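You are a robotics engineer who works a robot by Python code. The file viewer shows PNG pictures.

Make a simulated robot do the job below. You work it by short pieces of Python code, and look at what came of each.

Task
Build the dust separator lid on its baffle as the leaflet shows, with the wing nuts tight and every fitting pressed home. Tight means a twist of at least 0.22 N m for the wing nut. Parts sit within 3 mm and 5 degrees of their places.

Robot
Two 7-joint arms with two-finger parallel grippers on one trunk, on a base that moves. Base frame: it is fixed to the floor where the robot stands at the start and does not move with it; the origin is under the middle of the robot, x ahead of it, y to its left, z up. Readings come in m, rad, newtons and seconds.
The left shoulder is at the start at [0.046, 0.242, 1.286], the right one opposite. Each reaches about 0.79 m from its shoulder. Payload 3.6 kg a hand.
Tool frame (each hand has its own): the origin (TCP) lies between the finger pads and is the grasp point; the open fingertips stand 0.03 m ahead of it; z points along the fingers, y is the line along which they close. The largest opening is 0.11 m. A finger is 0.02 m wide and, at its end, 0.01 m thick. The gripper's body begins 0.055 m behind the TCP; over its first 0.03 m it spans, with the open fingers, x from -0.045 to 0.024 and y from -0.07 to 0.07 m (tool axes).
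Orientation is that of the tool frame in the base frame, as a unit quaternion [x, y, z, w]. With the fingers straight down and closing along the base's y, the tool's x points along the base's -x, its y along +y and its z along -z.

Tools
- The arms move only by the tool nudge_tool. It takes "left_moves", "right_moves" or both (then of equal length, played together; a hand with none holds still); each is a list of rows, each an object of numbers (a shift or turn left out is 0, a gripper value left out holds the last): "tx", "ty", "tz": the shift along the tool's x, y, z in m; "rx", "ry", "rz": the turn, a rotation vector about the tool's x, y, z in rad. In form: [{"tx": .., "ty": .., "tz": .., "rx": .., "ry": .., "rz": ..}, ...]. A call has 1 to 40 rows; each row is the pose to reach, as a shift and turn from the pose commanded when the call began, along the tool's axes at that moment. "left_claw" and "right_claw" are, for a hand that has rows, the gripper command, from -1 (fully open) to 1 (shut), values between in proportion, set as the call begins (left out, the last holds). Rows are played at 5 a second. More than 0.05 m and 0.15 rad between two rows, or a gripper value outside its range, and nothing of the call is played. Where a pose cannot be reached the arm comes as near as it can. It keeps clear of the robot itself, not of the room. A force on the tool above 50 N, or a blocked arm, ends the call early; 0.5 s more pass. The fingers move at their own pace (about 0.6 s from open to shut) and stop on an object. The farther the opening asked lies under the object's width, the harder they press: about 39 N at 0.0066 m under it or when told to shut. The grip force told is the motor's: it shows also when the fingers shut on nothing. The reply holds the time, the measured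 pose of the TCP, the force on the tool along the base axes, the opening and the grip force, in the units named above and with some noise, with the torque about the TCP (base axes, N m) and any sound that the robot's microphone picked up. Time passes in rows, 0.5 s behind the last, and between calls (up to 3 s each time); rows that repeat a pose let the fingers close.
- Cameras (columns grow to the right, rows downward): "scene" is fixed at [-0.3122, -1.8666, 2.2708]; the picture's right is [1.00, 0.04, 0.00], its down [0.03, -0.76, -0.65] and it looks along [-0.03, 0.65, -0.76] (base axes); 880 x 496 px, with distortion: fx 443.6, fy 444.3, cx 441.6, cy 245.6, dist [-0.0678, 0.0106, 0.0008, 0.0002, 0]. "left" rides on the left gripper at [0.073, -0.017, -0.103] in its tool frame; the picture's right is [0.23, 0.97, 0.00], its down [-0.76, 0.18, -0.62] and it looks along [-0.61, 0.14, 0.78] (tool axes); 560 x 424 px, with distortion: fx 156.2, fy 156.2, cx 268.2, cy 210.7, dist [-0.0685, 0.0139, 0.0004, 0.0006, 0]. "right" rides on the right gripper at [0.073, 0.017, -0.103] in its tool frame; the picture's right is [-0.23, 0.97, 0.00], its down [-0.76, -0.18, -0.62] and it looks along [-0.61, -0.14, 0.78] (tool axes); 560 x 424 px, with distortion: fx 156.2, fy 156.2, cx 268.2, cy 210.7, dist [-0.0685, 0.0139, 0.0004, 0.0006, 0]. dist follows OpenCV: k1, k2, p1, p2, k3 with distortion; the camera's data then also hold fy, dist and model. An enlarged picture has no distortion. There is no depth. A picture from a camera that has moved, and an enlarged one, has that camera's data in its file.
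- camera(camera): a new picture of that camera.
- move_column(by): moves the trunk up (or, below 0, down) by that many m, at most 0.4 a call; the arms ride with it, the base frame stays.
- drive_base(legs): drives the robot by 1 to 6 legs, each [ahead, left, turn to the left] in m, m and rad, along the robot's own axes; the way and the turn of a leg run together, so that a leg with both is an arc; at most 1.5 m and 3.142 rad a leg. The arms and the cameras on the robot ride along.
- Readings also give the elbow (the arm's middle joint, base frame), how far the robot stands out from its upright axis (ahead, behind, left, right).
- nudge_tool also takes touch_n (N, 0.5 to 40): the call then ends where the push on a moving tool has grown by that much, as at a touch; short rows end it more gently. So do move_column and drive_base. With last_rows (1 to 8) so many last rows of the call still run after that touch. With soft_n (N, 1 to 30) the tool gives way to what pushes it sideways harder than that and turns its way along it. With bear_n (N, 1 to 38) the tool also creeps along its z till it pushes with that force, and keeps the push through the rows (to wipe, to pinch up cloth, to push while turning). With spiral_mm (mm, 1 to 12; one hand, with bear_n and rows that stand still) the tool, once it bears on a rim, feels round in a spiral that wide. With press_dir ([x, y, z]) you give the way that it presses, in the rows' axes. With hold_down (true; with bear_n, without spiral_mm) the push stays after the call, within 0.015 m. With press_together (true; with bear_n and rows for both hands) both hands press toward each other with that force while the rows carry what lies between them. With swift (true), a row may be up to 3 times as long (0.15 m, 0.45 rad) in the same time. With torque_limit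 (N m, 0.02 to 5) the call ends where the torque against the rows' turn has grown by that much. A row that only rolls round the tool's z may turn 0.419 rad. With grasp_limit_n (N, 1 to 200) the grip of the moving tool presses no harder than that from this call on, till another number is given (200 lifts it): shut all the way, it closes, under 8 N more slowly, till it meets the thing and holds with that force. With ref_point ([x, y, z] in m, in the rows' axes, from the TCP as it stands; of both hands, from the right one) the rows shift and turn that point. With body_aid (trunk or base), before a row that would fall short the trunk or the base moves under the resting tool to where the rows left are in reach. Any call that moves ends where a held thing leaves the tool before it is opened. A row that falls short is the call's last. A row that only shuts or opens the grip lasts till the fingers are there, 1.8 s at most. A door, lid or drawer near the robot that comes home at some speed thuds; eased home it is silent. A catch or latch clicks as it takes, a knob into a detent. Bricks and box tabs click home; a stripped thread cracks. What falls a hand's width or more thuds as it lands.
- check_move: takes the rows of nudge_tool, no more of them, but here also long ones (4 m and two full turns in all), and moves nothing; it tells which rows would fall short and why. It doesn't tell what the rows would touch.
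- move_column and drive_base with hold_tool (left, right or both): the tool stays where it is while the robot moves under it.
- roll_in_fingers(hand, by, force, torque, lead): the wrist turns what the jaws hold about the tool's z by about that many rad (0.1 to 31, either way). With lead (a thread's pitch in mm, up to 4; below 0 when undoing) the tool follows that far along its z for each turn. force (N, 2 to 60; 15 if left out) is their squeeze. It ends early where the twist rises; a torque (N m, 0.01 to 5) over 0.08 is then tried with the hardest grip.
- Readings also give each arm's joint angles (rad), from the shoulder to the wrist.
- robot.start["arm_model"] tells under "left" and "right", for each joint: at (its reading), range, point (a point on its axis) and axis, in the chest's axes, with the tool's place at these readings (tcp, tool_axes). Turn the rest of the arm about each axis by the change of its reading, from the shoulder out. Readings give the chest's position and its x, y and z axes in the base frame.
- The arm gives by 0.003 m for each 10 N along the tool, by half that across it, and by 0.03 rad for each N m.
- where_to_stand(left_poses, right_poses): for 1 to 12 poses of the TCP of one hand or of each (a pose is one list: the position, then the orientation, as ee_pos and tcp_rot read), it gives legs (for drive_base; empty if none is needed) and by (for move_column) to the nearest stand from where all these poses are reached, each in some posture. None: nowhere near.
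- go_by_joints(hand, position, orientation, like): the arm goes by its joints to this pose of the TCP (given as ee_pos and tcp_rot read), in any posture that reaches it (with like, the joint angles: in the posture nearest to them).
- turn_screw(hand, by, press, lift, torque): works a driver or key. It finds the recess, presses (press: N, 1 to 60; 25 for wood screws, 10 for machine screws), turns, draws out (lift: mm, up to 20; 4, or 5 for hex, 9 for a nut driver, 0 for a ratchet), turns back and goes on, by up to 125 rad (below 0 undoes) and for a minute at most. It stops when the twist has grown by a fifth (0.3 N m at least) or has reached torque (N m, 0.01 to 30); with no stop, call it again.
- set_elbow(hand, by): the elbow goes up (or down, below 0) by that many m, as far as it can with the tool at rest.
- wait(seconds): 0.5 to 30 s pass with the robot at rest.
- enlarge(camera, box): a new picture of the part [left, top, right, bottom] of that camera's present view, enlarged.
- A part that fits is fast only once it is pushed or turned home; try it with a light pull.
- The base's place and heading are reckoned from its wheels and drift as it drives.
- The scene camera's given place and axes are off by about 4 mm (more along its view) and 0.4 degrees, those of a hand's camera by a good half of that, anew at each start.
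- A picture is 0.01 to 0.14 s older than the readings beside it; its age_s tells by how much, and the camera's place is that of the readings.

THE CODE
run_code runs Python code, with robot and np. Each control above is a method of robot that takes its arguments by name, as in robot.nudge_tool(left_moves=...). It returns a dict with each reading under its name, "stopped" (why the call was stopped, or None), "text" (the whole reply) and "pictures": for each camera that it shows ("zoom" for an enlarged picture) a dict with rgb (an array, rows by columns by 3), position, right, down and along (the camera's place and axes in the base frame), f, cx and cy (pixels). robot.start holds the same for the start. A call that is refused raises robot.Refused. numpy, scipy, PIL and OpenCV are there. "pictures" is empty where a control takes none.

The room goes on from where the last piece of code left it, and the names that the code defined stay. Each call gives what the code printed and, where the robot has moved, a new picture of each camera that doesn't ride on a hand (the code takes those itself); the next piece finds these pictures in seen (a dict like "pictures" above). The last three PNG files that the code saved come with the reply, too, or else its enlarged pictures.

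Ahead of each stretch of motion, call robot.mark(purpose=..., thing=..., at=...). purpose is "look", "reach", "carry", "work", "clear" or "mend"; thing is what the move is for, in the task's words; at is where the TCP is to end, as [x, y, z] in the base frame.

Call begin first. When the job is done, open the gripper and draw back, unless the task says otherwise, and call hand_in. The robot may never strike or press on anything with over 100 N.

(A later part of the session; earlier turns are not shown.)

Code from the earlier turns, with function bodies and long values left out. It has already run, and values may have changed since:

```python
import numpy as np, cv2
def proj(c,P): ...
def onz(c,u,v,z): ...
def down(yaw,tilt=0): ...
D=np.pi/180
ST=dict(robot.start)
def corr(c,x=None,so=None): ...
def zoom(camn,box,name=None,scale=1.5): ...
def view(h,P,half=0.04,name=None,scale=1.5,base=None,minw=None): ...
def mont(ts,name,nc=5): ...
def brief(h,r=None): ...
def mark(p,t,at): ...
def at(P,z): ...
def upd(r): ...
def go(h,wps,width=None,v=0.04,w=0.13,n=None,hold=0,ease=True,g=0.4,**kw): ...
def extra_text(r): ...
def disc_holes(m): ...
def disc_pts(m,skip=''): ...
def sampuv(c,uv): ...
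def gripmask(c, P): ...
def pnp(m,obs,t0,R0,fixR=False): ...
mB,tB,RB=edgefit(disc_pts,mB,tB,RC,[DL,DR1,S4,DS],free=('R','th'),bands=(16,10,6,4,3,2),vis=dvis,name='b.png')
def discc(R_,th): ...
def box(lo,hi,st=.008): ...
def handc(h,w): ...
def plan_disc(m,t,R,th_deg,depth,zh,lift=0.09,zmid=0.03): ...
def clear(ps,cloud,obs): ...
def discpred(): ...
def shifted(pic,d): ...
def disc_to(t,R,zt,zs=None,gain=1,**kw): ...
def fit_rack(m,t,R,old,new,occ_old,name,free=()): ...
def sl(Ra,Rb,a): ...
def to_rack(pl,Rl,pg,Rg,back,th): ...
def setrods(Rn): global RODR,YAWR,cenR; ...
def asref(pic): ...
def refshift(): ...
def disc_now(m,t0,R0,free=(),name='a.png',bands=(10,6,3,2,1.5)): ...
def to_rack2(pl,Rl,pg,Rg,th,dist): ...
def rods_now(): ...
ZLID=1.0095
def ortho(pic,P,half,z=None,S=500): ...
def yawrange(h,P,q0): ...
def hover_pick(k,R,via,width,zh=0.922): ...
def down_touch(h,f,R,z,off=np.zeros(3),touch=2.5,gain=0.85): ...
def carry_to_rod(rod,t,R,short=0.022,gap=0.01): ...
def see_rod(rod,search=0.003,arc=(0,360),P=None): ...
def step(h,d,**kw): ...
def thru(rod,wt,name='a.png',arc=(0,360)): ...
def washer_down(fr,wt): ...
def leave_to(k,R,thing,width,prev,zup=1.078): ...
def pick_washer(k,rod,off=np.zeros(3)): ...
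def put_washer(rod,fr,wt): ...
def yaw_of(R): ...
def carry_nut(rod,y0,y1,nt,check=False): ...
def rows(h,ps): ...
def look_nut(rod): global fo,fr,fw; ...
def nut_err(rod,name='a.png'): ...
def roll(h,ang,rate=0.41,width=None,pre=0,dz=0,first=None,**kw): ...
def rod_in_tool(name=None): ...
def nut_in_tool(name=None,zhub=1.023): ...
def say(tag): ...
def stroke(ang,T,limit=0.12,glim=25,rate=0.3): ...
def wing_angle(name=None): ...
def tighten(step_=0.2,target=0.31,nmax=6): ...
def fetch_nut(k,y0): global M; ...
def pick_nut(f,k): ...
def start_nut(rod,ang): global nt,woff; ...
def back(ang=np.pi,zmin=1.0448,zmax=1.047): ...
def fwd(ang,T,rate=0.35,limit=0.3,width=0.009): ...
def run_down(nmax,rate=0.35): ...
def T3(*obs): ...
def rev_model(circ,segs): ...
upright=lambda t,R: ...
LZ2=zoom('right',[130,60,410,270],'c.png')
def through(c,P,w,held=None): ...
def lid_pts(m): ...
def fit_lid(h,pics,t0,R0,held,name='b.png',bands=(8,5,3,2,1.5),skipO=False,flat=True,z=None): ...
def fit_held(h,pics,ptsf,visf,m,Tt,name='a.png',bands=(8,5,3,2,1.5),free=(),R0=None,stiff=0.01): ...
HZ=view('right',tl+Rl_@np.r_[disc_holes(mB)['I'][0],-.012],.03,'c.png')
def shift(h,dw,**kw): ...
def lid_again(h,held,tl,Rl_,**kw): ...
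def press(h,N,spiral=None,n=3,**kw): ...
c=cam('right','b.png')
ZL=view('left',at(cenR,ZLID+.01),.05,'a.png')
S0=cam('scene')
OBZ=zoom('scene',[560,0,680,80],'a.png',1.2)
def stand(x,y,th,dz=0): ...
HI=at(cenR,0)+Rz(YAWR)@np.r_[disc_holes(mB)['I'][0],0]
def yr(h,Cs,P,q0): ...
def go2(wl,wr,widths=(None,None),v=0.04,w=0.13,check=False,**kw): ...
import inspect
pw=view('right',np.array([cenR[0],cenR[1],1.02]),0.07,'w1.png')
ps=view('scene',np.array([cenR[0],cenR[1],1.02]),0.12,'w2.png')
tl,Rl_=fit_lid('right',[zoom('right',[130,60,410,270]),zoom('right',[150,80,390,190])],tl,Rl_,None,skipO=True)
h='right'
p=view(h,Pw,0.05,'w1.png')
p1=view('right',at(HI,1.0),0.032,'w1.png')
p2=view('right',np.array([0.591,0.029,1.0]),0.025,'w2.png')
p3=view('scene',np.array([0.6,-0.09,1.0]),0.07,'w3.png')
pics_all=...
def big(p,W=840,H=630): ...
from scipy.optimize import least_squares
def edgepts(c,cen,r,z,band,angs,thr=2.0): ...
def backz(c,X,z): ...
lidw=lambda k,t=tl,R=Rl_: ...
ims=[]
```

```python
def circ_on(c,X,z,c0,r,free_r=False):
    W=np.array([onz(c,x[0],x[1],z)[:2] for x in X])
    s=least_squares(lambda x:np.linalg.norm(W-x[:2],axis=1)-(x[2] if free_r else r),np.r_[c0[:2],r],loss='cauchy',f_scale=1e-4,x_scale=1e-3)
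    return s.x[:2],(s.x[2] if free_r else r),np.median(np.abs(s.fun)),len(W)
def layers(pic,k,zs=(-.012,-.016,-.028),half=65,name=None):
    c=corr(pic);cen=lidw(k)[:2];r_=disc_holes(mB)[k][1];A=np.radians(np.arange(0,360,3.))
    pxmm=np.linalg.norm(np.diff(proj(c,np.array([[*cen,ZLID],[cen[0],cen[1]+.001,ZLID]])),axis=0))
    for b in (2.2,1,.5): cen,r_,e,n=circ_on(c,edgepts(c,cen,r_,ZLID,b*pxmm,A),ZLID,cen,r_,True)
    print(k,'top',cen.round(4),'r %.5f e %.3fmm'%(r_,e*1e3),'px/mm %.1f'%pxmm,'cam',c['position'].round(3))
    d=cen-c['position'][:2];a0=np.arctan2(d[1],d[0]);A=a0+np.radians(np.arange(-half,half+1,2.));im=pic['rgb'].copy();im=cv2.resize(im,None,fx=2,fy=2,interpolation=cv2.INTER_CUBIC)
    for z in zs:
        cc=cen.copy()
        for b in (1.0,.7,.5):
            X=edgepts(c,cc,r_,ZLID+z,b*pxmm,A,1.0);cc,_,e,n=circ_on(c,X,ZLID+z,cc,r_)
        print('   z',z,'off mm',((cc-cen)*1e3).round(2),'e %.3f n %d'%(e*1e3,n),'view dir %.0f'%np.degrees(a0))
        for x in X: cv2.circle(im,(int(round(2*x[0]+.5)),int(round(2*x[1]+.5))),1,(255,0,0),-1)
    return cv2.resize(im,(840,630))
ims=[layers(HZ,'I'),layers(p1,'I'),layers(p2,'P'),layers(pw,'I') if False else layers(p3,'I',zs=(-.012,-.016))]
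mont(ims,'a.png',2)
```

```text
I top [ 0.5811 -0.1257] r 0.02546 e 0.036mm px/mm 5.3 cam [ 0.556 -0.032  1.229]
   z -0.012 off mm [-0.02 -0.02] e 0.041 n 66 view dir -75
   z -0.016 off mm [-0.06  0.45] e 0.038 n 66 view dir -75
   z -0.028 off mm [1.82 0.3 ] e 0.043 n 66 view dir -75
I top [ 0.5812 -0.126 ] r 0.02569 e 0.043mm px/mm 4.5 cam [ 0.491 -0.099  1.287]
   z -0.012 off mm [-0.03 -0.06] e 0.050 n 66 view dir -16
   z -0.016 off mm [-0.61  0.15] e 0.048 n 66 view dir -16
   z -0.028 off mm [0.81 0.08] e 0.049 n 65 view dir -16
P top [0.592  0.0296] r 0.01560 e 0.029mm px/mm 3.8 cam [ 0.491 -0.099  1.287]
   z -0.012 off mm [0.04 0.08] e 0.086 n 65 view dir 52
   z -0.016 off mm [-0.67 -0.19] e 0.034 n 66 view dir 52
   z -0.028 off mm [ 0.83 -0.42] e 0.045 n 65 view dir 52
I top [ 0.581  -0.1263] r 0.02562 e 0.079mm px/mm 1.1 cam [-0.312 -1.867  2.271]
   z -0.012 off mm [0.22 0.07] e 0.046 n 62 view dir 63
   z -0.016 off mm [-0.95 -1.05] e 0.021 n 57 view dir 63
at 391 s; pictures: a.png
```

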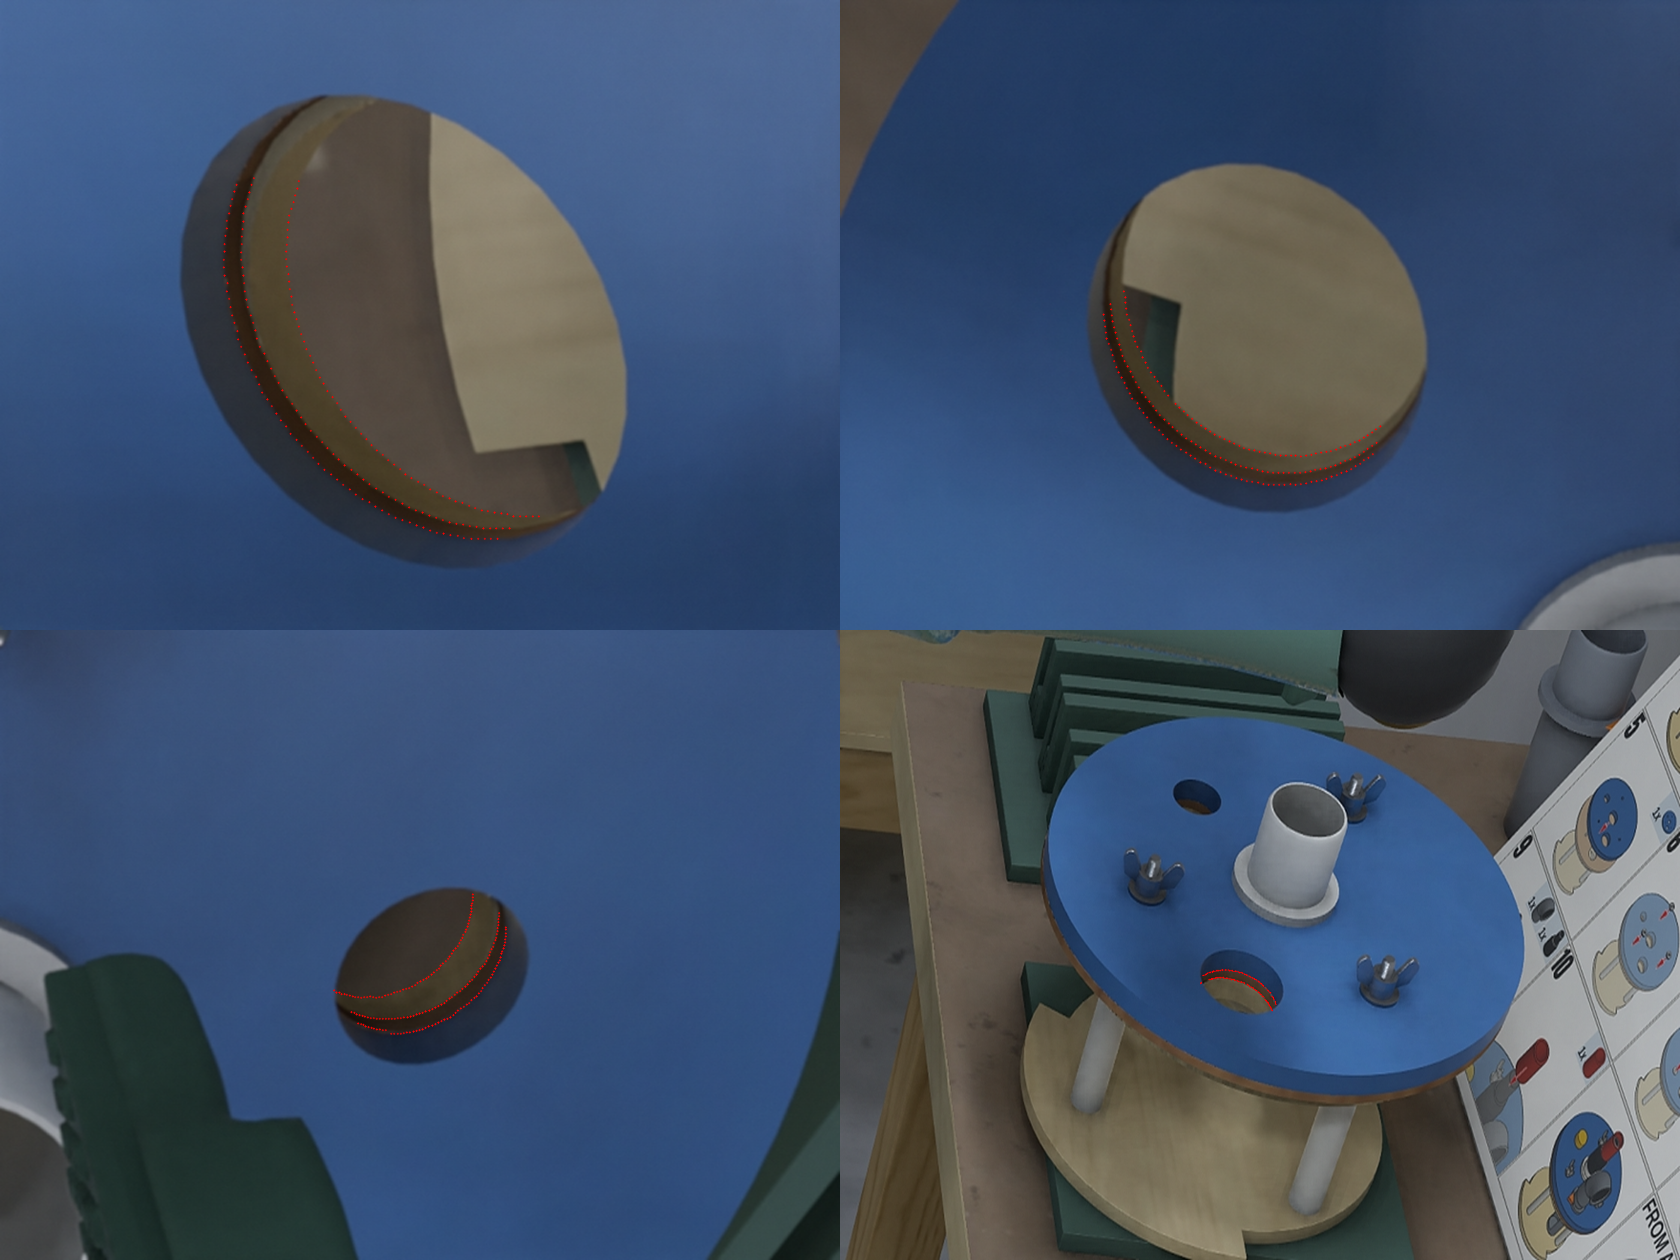

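```python
def layers2(pic,k,zs=(-.012,-.0167,-.0287),half=65,r0=None):
    c=corr(pic);cen=lidw(k)[:2]+[0.001,0];r_=r0 or {'I':.0256,'P':.0156}[k];A=np.radians(np.arange(0,360,3.));Hh,Ww=pic['rgb'].shape[:2];w=pic.get('w',0.066)
    pxmm=np.linalg.norm(np.diff(proj(c,np.array([[*cen,ZLID],[cen[0],cen[1]+.001,ZLID]])),axis=0))
    def okA(A,cen,z):
        P=np.c_[cen[0]+r_*np.cos(A),cen[1]+r_*np.sin(A),np.full(len(A),z)];uv=proj(c,P);return A[(uv[:,0]>8)&(uv[:,0]<Ww-9)&(uv[:,1]>8)&(uv[:,1]<Hh-9)]
    for b in (2.0,1,.5): cen,_,e,n=circ_on(c,edgepts(c,cen,r_,ZLID,max(1.5,b*pxmm),okA(A,cen,ZLID)),ZLID,cen,r_)
    print(k,'t',pic.get('t'),'top',cen.round(4),'e %.3fmm n %d'%(e*1e3,n),'px/mm %.1f'%pxmm)
    d=cen-c['position'][:2];a0=np.arctan2(d[1],d[0]);A=a0+np.radians(np.arange(-half,half+1,2.));im=cv2.resize(pic['rgb'],None,fx=2,fy=2,interpolation=cv2.INTER_CUBIC);out=[]
    for z,x0 in zip(zs,(0,-.0003,.001)):
        cc=cen+[x0,0]
        for b in (.7,.6,.5):
            X=edgepts(c,cc,r_,ZLID+z,max(1.5,b*pxmm),okA(A,cc,ZLID+z),1.0);cc,_,e,n=circ_on(c,X,ZLID+z,cc,r_)
        print('   z',z,'off mm',((cc-cen)*1e3).round(2),'e %.3f n %d'%(e*1e3,n));out.append(cc-cen)
        for x in X: cv2.circle(im,(int(round(2*x[0]+.5)),int(round(2*x[1]+.5))),1,(255,0,0),-1)
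    return cv2.resize(im,(840,630))
ims=[layers2(HZ,'I'),layers2(pw,'I'),layers2(p,'P'),layers2(p1,'I'),layers2(p2,'P'),layers2(LZ2,'P')]
mont(ims,'a.png',2)
# pipe against the lid, same picture
Z5=view('right',np.array([0.607,-0.085,1.02]),0.075,'w1.png')
```

```text
I t 358.1 top [ 0.5812 -0.1257] e 0.117mm n 117 px/mm 5.3
   z -0.012 off mm [-0.17  0.17] e 0.058 n 66
   z -0.0167 off mm [-0.13  0.3 ] e 0.042 n 66
   z -0.0287 off mm [1.77 0.15] e 0.044 n 66
I t 385.8 top [ 0.5803 -0.1257] e 0.052mm n 49 px/mm 3.3
   z -0.012 off mm [0.02 0.01] e 0.058 n 52
   z -0.0167 off mm [-0.19  0.17] e 0.014 n 55
   z -0.0287 off mm [1.29 0.09] e 0.070 n 57
P t 387.4 top [0.5918 0.029 ] e 0.037mm n 56 px/mm 3.1
   z -0.012 off mm [-0.82  1.68] e 0.086 n 12
   z -0.0167 off mm [-0.26 -0.03] e 0.036 n 19
   z -0.0287 off mm [ 1.21 -0.11] e 0.056 n 26
I t 390.8 top [ 0.5813 -0.126 ] e 0.092mm n 115 px/mm 4.5
   z -0.012 off mm [ 0.06 -0.08] e 0.052 n 66
   z -0.0167 off mm [-0.24  0.05] e 0.050 n 66
   z -0.0287 off mm [ 1.17 -0.01] e 0.053 n 66
P t 390.8 top [0.592  0.0296] e 0.028mm n 120 px/mm 3.8
   z -0.012 off mm [0.04 0.08] e 0.088 n 64
   z -0.0167 off mm [-0.41  0.16] e 0.049 n 66
   z -0.0287 off mm [ 1.09 -0.09] e 0.034 n 66
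P t 358.1 top [0.5919 0.0287] e 0.186mm n 120 px/mm 1.6
   z -0.012 off mm [0.02 0.21] e 0.076 n 24
   z -0.0167 off mm [-0.38  0.1 ] e 0.158 n 65
   z -0.0287 off mm [ 1.77 -0.31] e 0.091 n 62
at 391 s; pictures: a.png, w1.png
```

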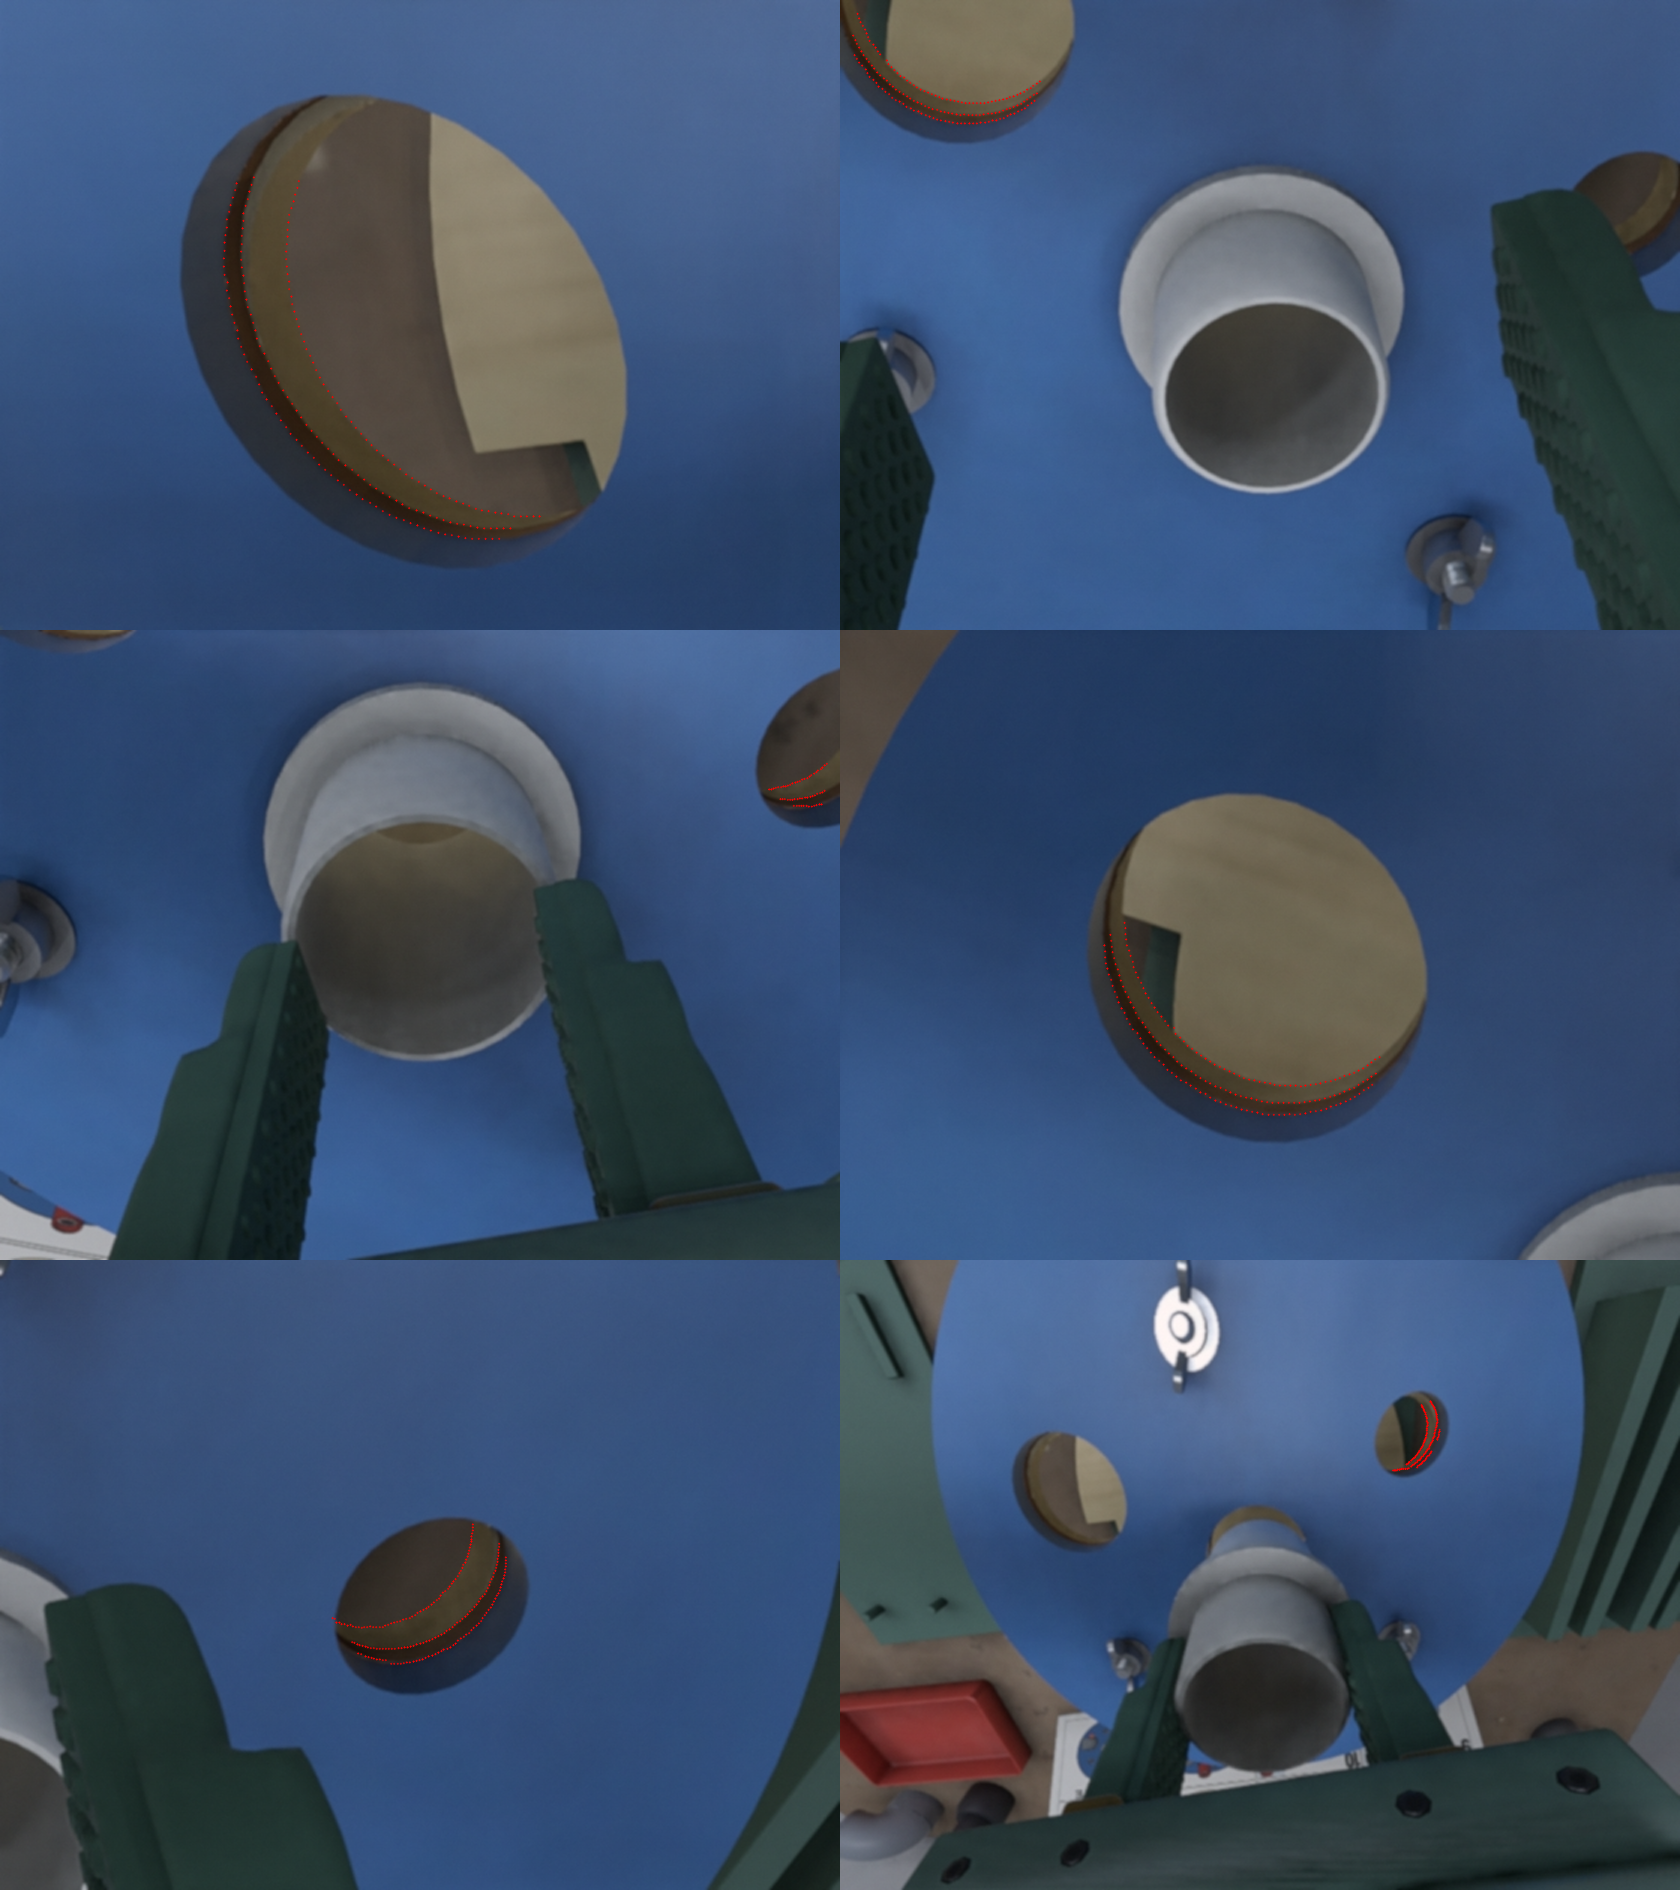

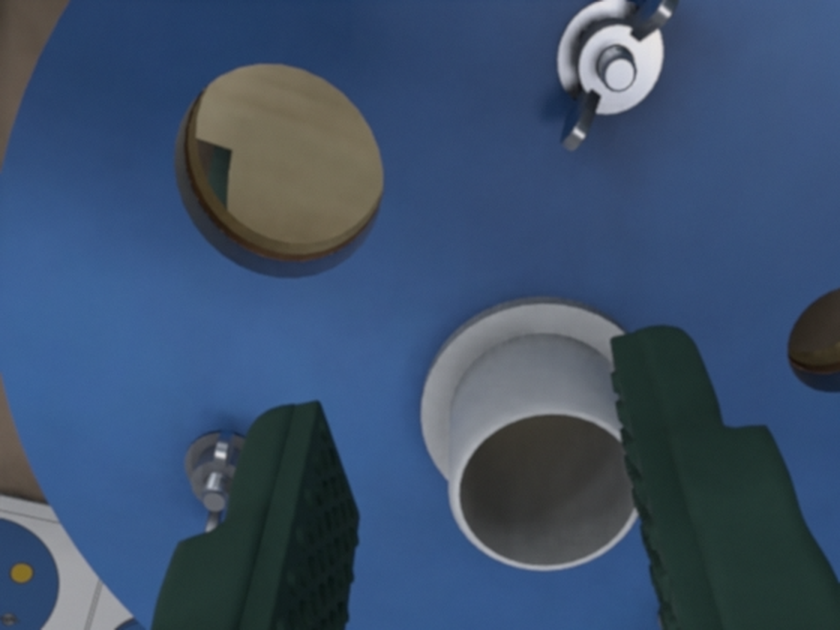

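```python
def arcfit(pic,cen,r_,z,angs,bands=(1.5,.8,.5),free_r=False,im=None):
    c=corr(pic);cen=np.array(cen[:2],float);Hh,Ww=pic['rgb'].shape[:2]
    pxmm=np.linalg.norm(np.diff(proj(c,np.array([[*cen,z],[cen[0]+.001,cen[1]+.0,z]])),axis=0))
    for b in bands:
        P=np.c_[cen[0]+r_*np.cos(angs),cen[1]+r_*np.sin(angs),np.full(len(angs),z)];uv=proj(c,P)
        ok=(uv[:,0]>8)&(uv[:,0]<Ww-9)&(uv[:,1]>8)&(uv[:,1]<Hh-9)&through(c,P,pic.get('w',ST['right_width']))&gripmask(c,P)
        X=edgepts(c,cen,r_,z,max(1.3,b*pxmm),angs[ok],1.5);cen,r_,e,n=circ_on(c,X,z,cen,r_,free_r)
    if im is not None:
        for x in X: cv2.circle(im,(int(round(2*x[0]+.5)),int(round(2*x[1]+.5))),1,(255,0,0),-1)
    return cen,r_,e,n
def pipe_vs_lid(pic,w=None):
    if w: pic['w']=w
    c=corr(pic);im=cv2.resize(pic['rgb'],None,fx=2,fy=2,interpolation=cv2.INTER_CUBIC);A=np.radians(np.arange(0,360,3.))
    O=lidw('O')[:2]+[.0005,0];d=c['position'][:2]-O;a0=np.arctan2(d[1],d[0]);near=a0+np.radians(np.arange(-100,101,3.))
    out={}
    for k,r_ in (('I',.0256),('P',.0156)):
        try: out[k]=arcfit(pic,lidw(k)[:2]+[.001,0],r_,ZLID,A,im=im)
        except Exception as e: pass
    out['collar']=arcfit(pic,O,.033,ZLID+.005,near,im=im)
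    out['top_in']=arcfit(pic,O,.0225,ZLID+.045,A,bands=(1.2,.8,.5),im=im)
    for k,v in out.items(): print(' ',k,(v[0]*1e3).round(2),'e %.3f n %d'%(v[2]*1e3,v[3]))
    print('  top-collar mm',((out['top_in'][0]-out['collar'][0])*1e3).round(2))
    return cv2.resize(im,(840,630))
ims=[]
for pic,w in ((pw,.066),(p,.038),(Z5,.038),(p3,None),(ps,None)):
    print(pic['name'],pic['t']);ims.append(pipe_vs_lid(pic,w))
mont(ims,'a.png',2)
```

```text
right 385.8
  I [ 580.3  -125.68] e 0.049 n 49
  P [591.49  29.08] e 0.020 n 8
  collar [628.59 -47.42] e 0.036 n 67
  top_in [628.62 -47.54] e 0.154 n 95
  top-collar mm [ 0.03 -0.12]
right 387.4
  I [ 580.78 -124.93] e 0.037 n 15
  P [591.78  29.01] e 0.058 n 56
  collar [629.11 -47.3 ] e 0.077 n 58
  top_in [628.85 -47.15] e 0.073 n 45
  top-collar mm [-0.26  0.15]
right 390.8
  I [ 581.12 -126.07] e 0.051 n 116
  P [591.98  29.58] e 0.046 n 47
  collar [629.41 -47.49] e 0.043 n 43
  top_in [629.55 -47.1 ] e 0.127 n 86
  top-collar mm [0.14 0.39]
scene 390.8
  I [ 580.96 -126.38] e 0.078 n 120
  P [592.12  29.01] e 0.053 n 120
  collar [629.31 -47.87] e 0.087 n 67
  top_in [629.51 -47.53] e 0.164 n 92
  top-collar mm [0.19 0.33]
scene 385.8
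  I [ 580.93 -126.75] e 0.075 n 120
  P [592.12  28.73] e 0.071 n 120
  collar [629.32 -48.15] e 0.055 n 67
  top_in [629.41 -47.78] e 0.173 n 97
  top-collar mm [0.09 0.37]
at 391 s; pictures: a.png
```

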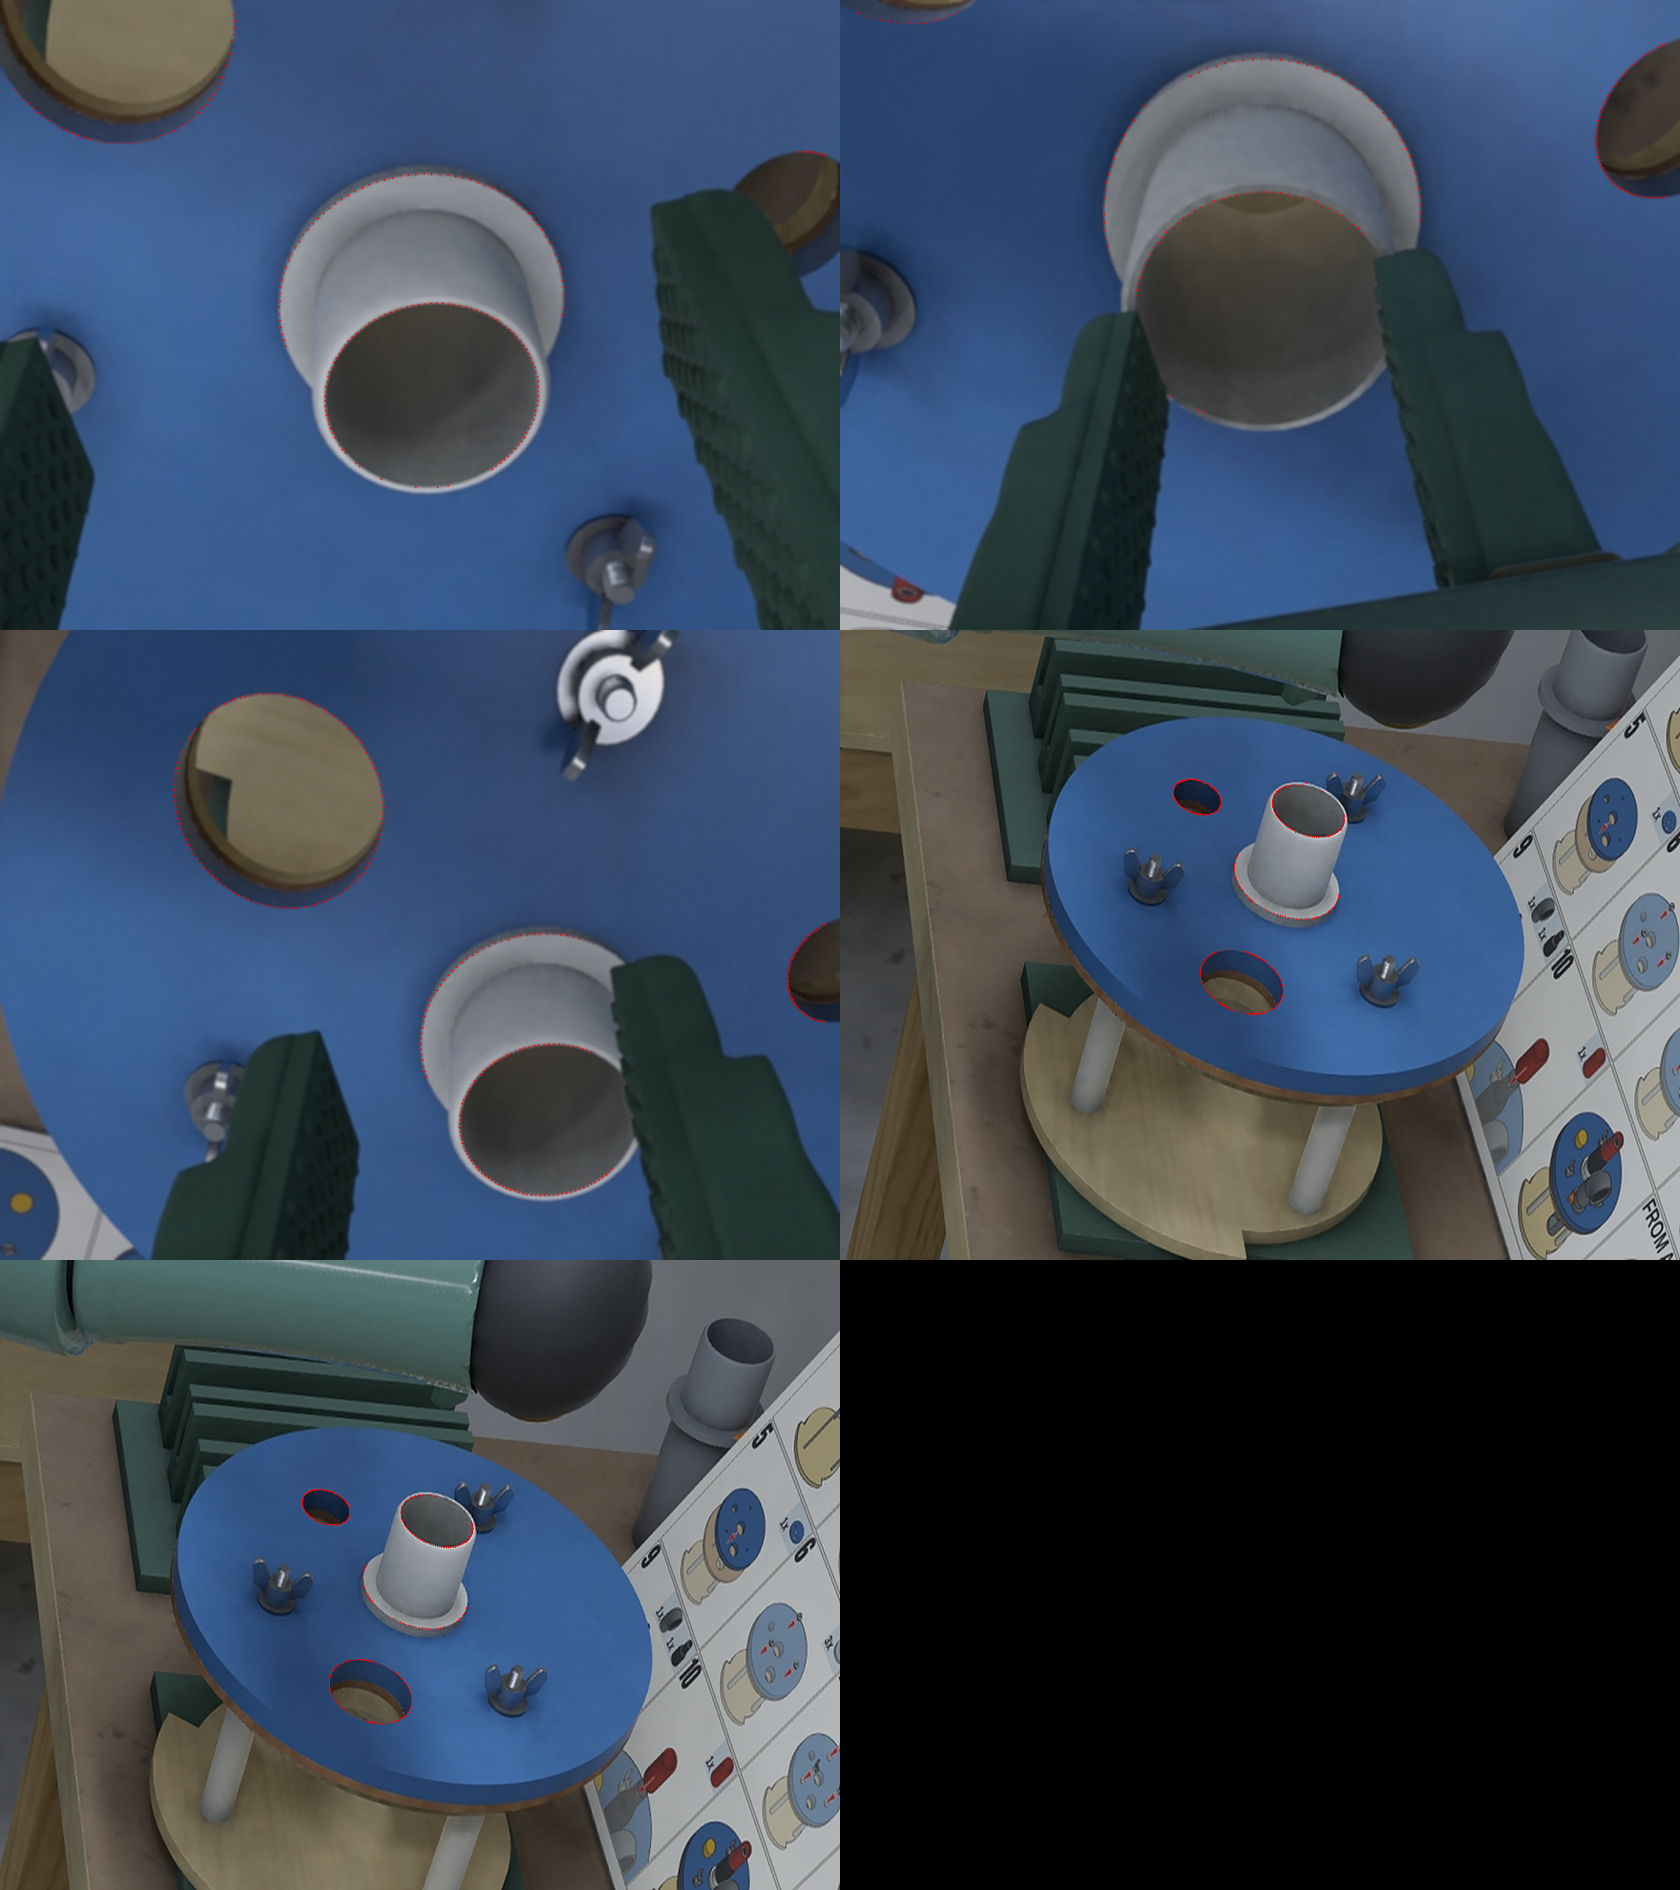

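```python
SB=[610,110,690,155]
s_before=zoom('scene',SB)
Pw=np.array([0.6293,-0.0474,1.0545])
mark('mend','white outlet pipe',at(Pw,1.0845))
go(h,[(at(Pw,1.115),down(25*D)),(at(Pw,1.088),down(25*D))],v=0.03)
def state(tag):
    a=view(h,at(HI,1.0),0.032);b=view(h,np.array([0.592,0.029,1.0]),0.025);d=view(h,np.array([0.612,-0.047,1.02]),0.085);s=zoom('scene',SB)
    print('==',tag);ims=[layers2(a,'I'),layers2(b,'P'),pipe_vs_lid(d,ST['right_width']),pipe_vs_lid(s)];mont(ims,'a.png',2);return a,b,d,s
st0=state('hover')
r=go(h,[(at(Pw,1.0845),down(25*D))],n=1,hold=10,bear_n=35,hold_down=True)
st1=state('pressed')
```

```text
right t 392.5 p [ 0.628  -0.0473  1.0874] z [-0.007 -0.001 -1.   ] yaw 25.1 w 0.038 grip 0.0 F [0.4, 0.5, -0.3] M [0.02, 0.01, -0.03] q [ 1.62  0.71 -1.64  1.83  2.12 -1.82  1.43]
== hover
I t 392.5 top [ 0.581  -0.1265] e 0.038mm n 117 px/mm 5.4
   z -0.012 off mm [ 0.04 -0.03] e 0.049 n 66
   z -0.0167 off mm [-0.3   0.08] e 0.042 n 66
   z -0.0287 off mm [ 1.14 -0.02] e 0.047 n 66
P t 392.5 top [0.5917 0.0289] e 0.039mm n 120 px/mm 6.1
   z -0.012 off mm [-0.08  0.09] e 0.056 n 66
   z -0.0167 off mm [-0.39  0.19] e 0.035 n 66
   z -0.0287 off mm [1.18 0.03] e 0.035 n 65
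  I [ 580.92 -126.52] e 0.049 n 109
  P [591.56  28.64] e 0.141 n 120
  collar [628.84 -48.19] e 0.059 n 54
  top_in [629.04 -48.41] e 0.165 n 58
  top-collar mm [ 0.2  -0.22]
  I [ 581.13 -126.09] e 0.055 n 120
  P [592.23  29.06] e 0.075 n 120
  collar [629.47 -47.63] e 0.066 n 67
  top_in [629.45 -47.92] e 0.153 n 77
  top-collar mm [-0.02 -0.29]
right t 394.8 p [ 0.6286 -0.047   1.0841] z [ 0.005  0.003 -1.   ] yaw 25.0 w 0.0381 grip 0.3 F [-2.0, -3.3, 34.8] M [-0.12, 0.19, -0.02] q [ 1.61  0.71 -1.63  1.82  2.1  -1.81  1.42]
  >> ['heard: snap']
== pressed
I t 394.8 top [ 0.5817 -0.1261] e 0.073mm n 117 px/mm 5.3
   z -0.012 off mm [0.02 0.04] e 0.054 n 66
   z -0.0167 off mm [-0.35  0.15] e 0.044 n 66
   z -0.0287 off mm [1.05 0.03] e 0.049 n 66
P t 394.8 top [0.5927 0.029 ] e 0.039mm n 120 px/mm 6.2
   z -0.012 off mm [-0.14  0.09] e 0.076 n 66
   z -0.0167 off mm [-0.4   0.21] e 0.034 n 66
   z -0.0287 off mm [1.15 0.08] e 0.035 n 64
  I [ 581.66 -126.09] e 0.058 n 107
  P [592.52  28.7 ] e 0.150 n 120
  collar [629.53 -48.09] e 0.078 n 60
  top_in [629.67 -48.51] e 0.280 n 66
  top-collar mm [ 0.14 -0.42]
  I [ 581.16 -126.06] e 0.062 n 120
  P [592.25  29.07] e 0.082 n 120
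  collar [629.42 -47.57] e 0.062 n 67
  top_in [629.46 -47.88] e 0.136 n 71
  top-collar mm [ 0.04 -0.31]
at 395 s; pictures: scene, a.png
```

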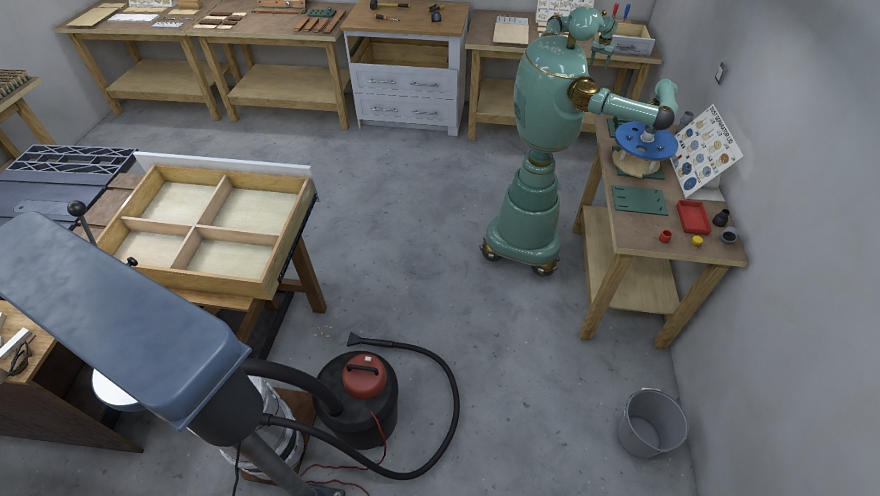

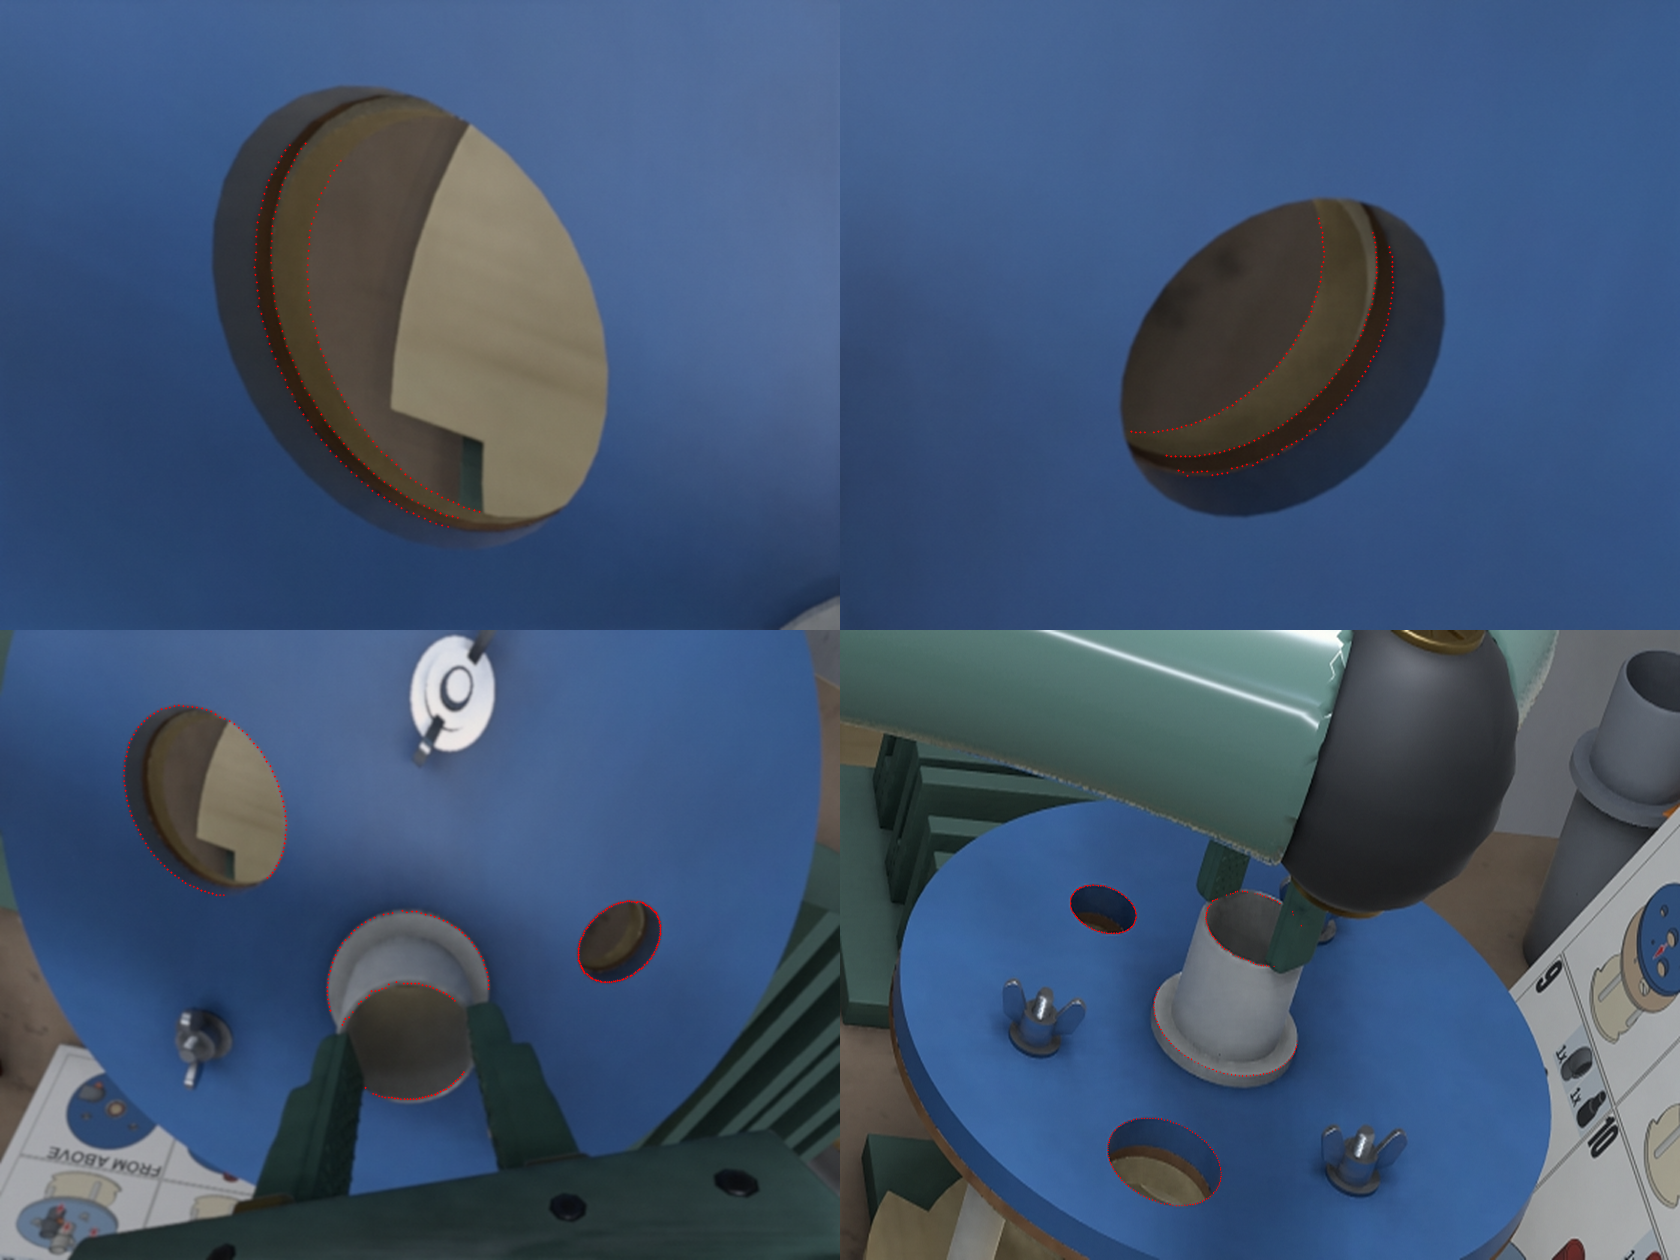

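```python
r=upd(robot.wait(seconds=6));extra_text(r);brief(h)
st2=state('held 6 s')
```

```text
right t 400.8 p [ 0.6287 -0.0469  1.0841] z [ 0.005  0.004 -1.   ] yaw 25.0 w 0.0381 grip 0.0 F [-2.4, -3.4, 33.2] M [-0.12, 0.18, 0.02] q [ 1.61  0.71 -1.63  1.82  2.1  -1.81  1.42]
== held 6 s
I t 400.8 top [ 0.5818 -0.126 ] e 0.073mm n 117 px/mm 5.3
   z -0.012 off mm [0.01 0.03] e 0.047 n 66
   z -0.0167 off mm [-0.36  0.13] e 0.040 n 66
   z -0.0287 off mm [ 0.99 -0.01] e 0.044 n 66
P t 400.8 top [0.5929 0.0291] e 0.036mm n 120 px/mm 6.2
   z -0.012 off mm [-0.18  0.07] e 0.061 n 66
   z -0.0167 off mm [-0.44  0.19] e 0.035 n 66
   z -0.0287 off mm [1.06 0.02] e 0.035 n 65
  I [ 581.79 -125.98] e 0.082 n 109
  P [592.72  28.86] e 0.158 n 120
  collar [629.64 -47.96] e 0.096 n 58
  top_in [629.76 -48.45] e 0.214 n 59
  top-collar mm [ 0.12 -0.49]
  I [ 581.25 -125.94] e 0.084 n 120
  P [592.35  29.16] e 0.055 n 120
  collar [629.51 -47.55] e 0.054 n 67
  top_in [629.52 -47.91] e 0.188 n 82
  top-collar mm [ 0.01 -0.37]
at 401 s; pictures: scene, a.png
```

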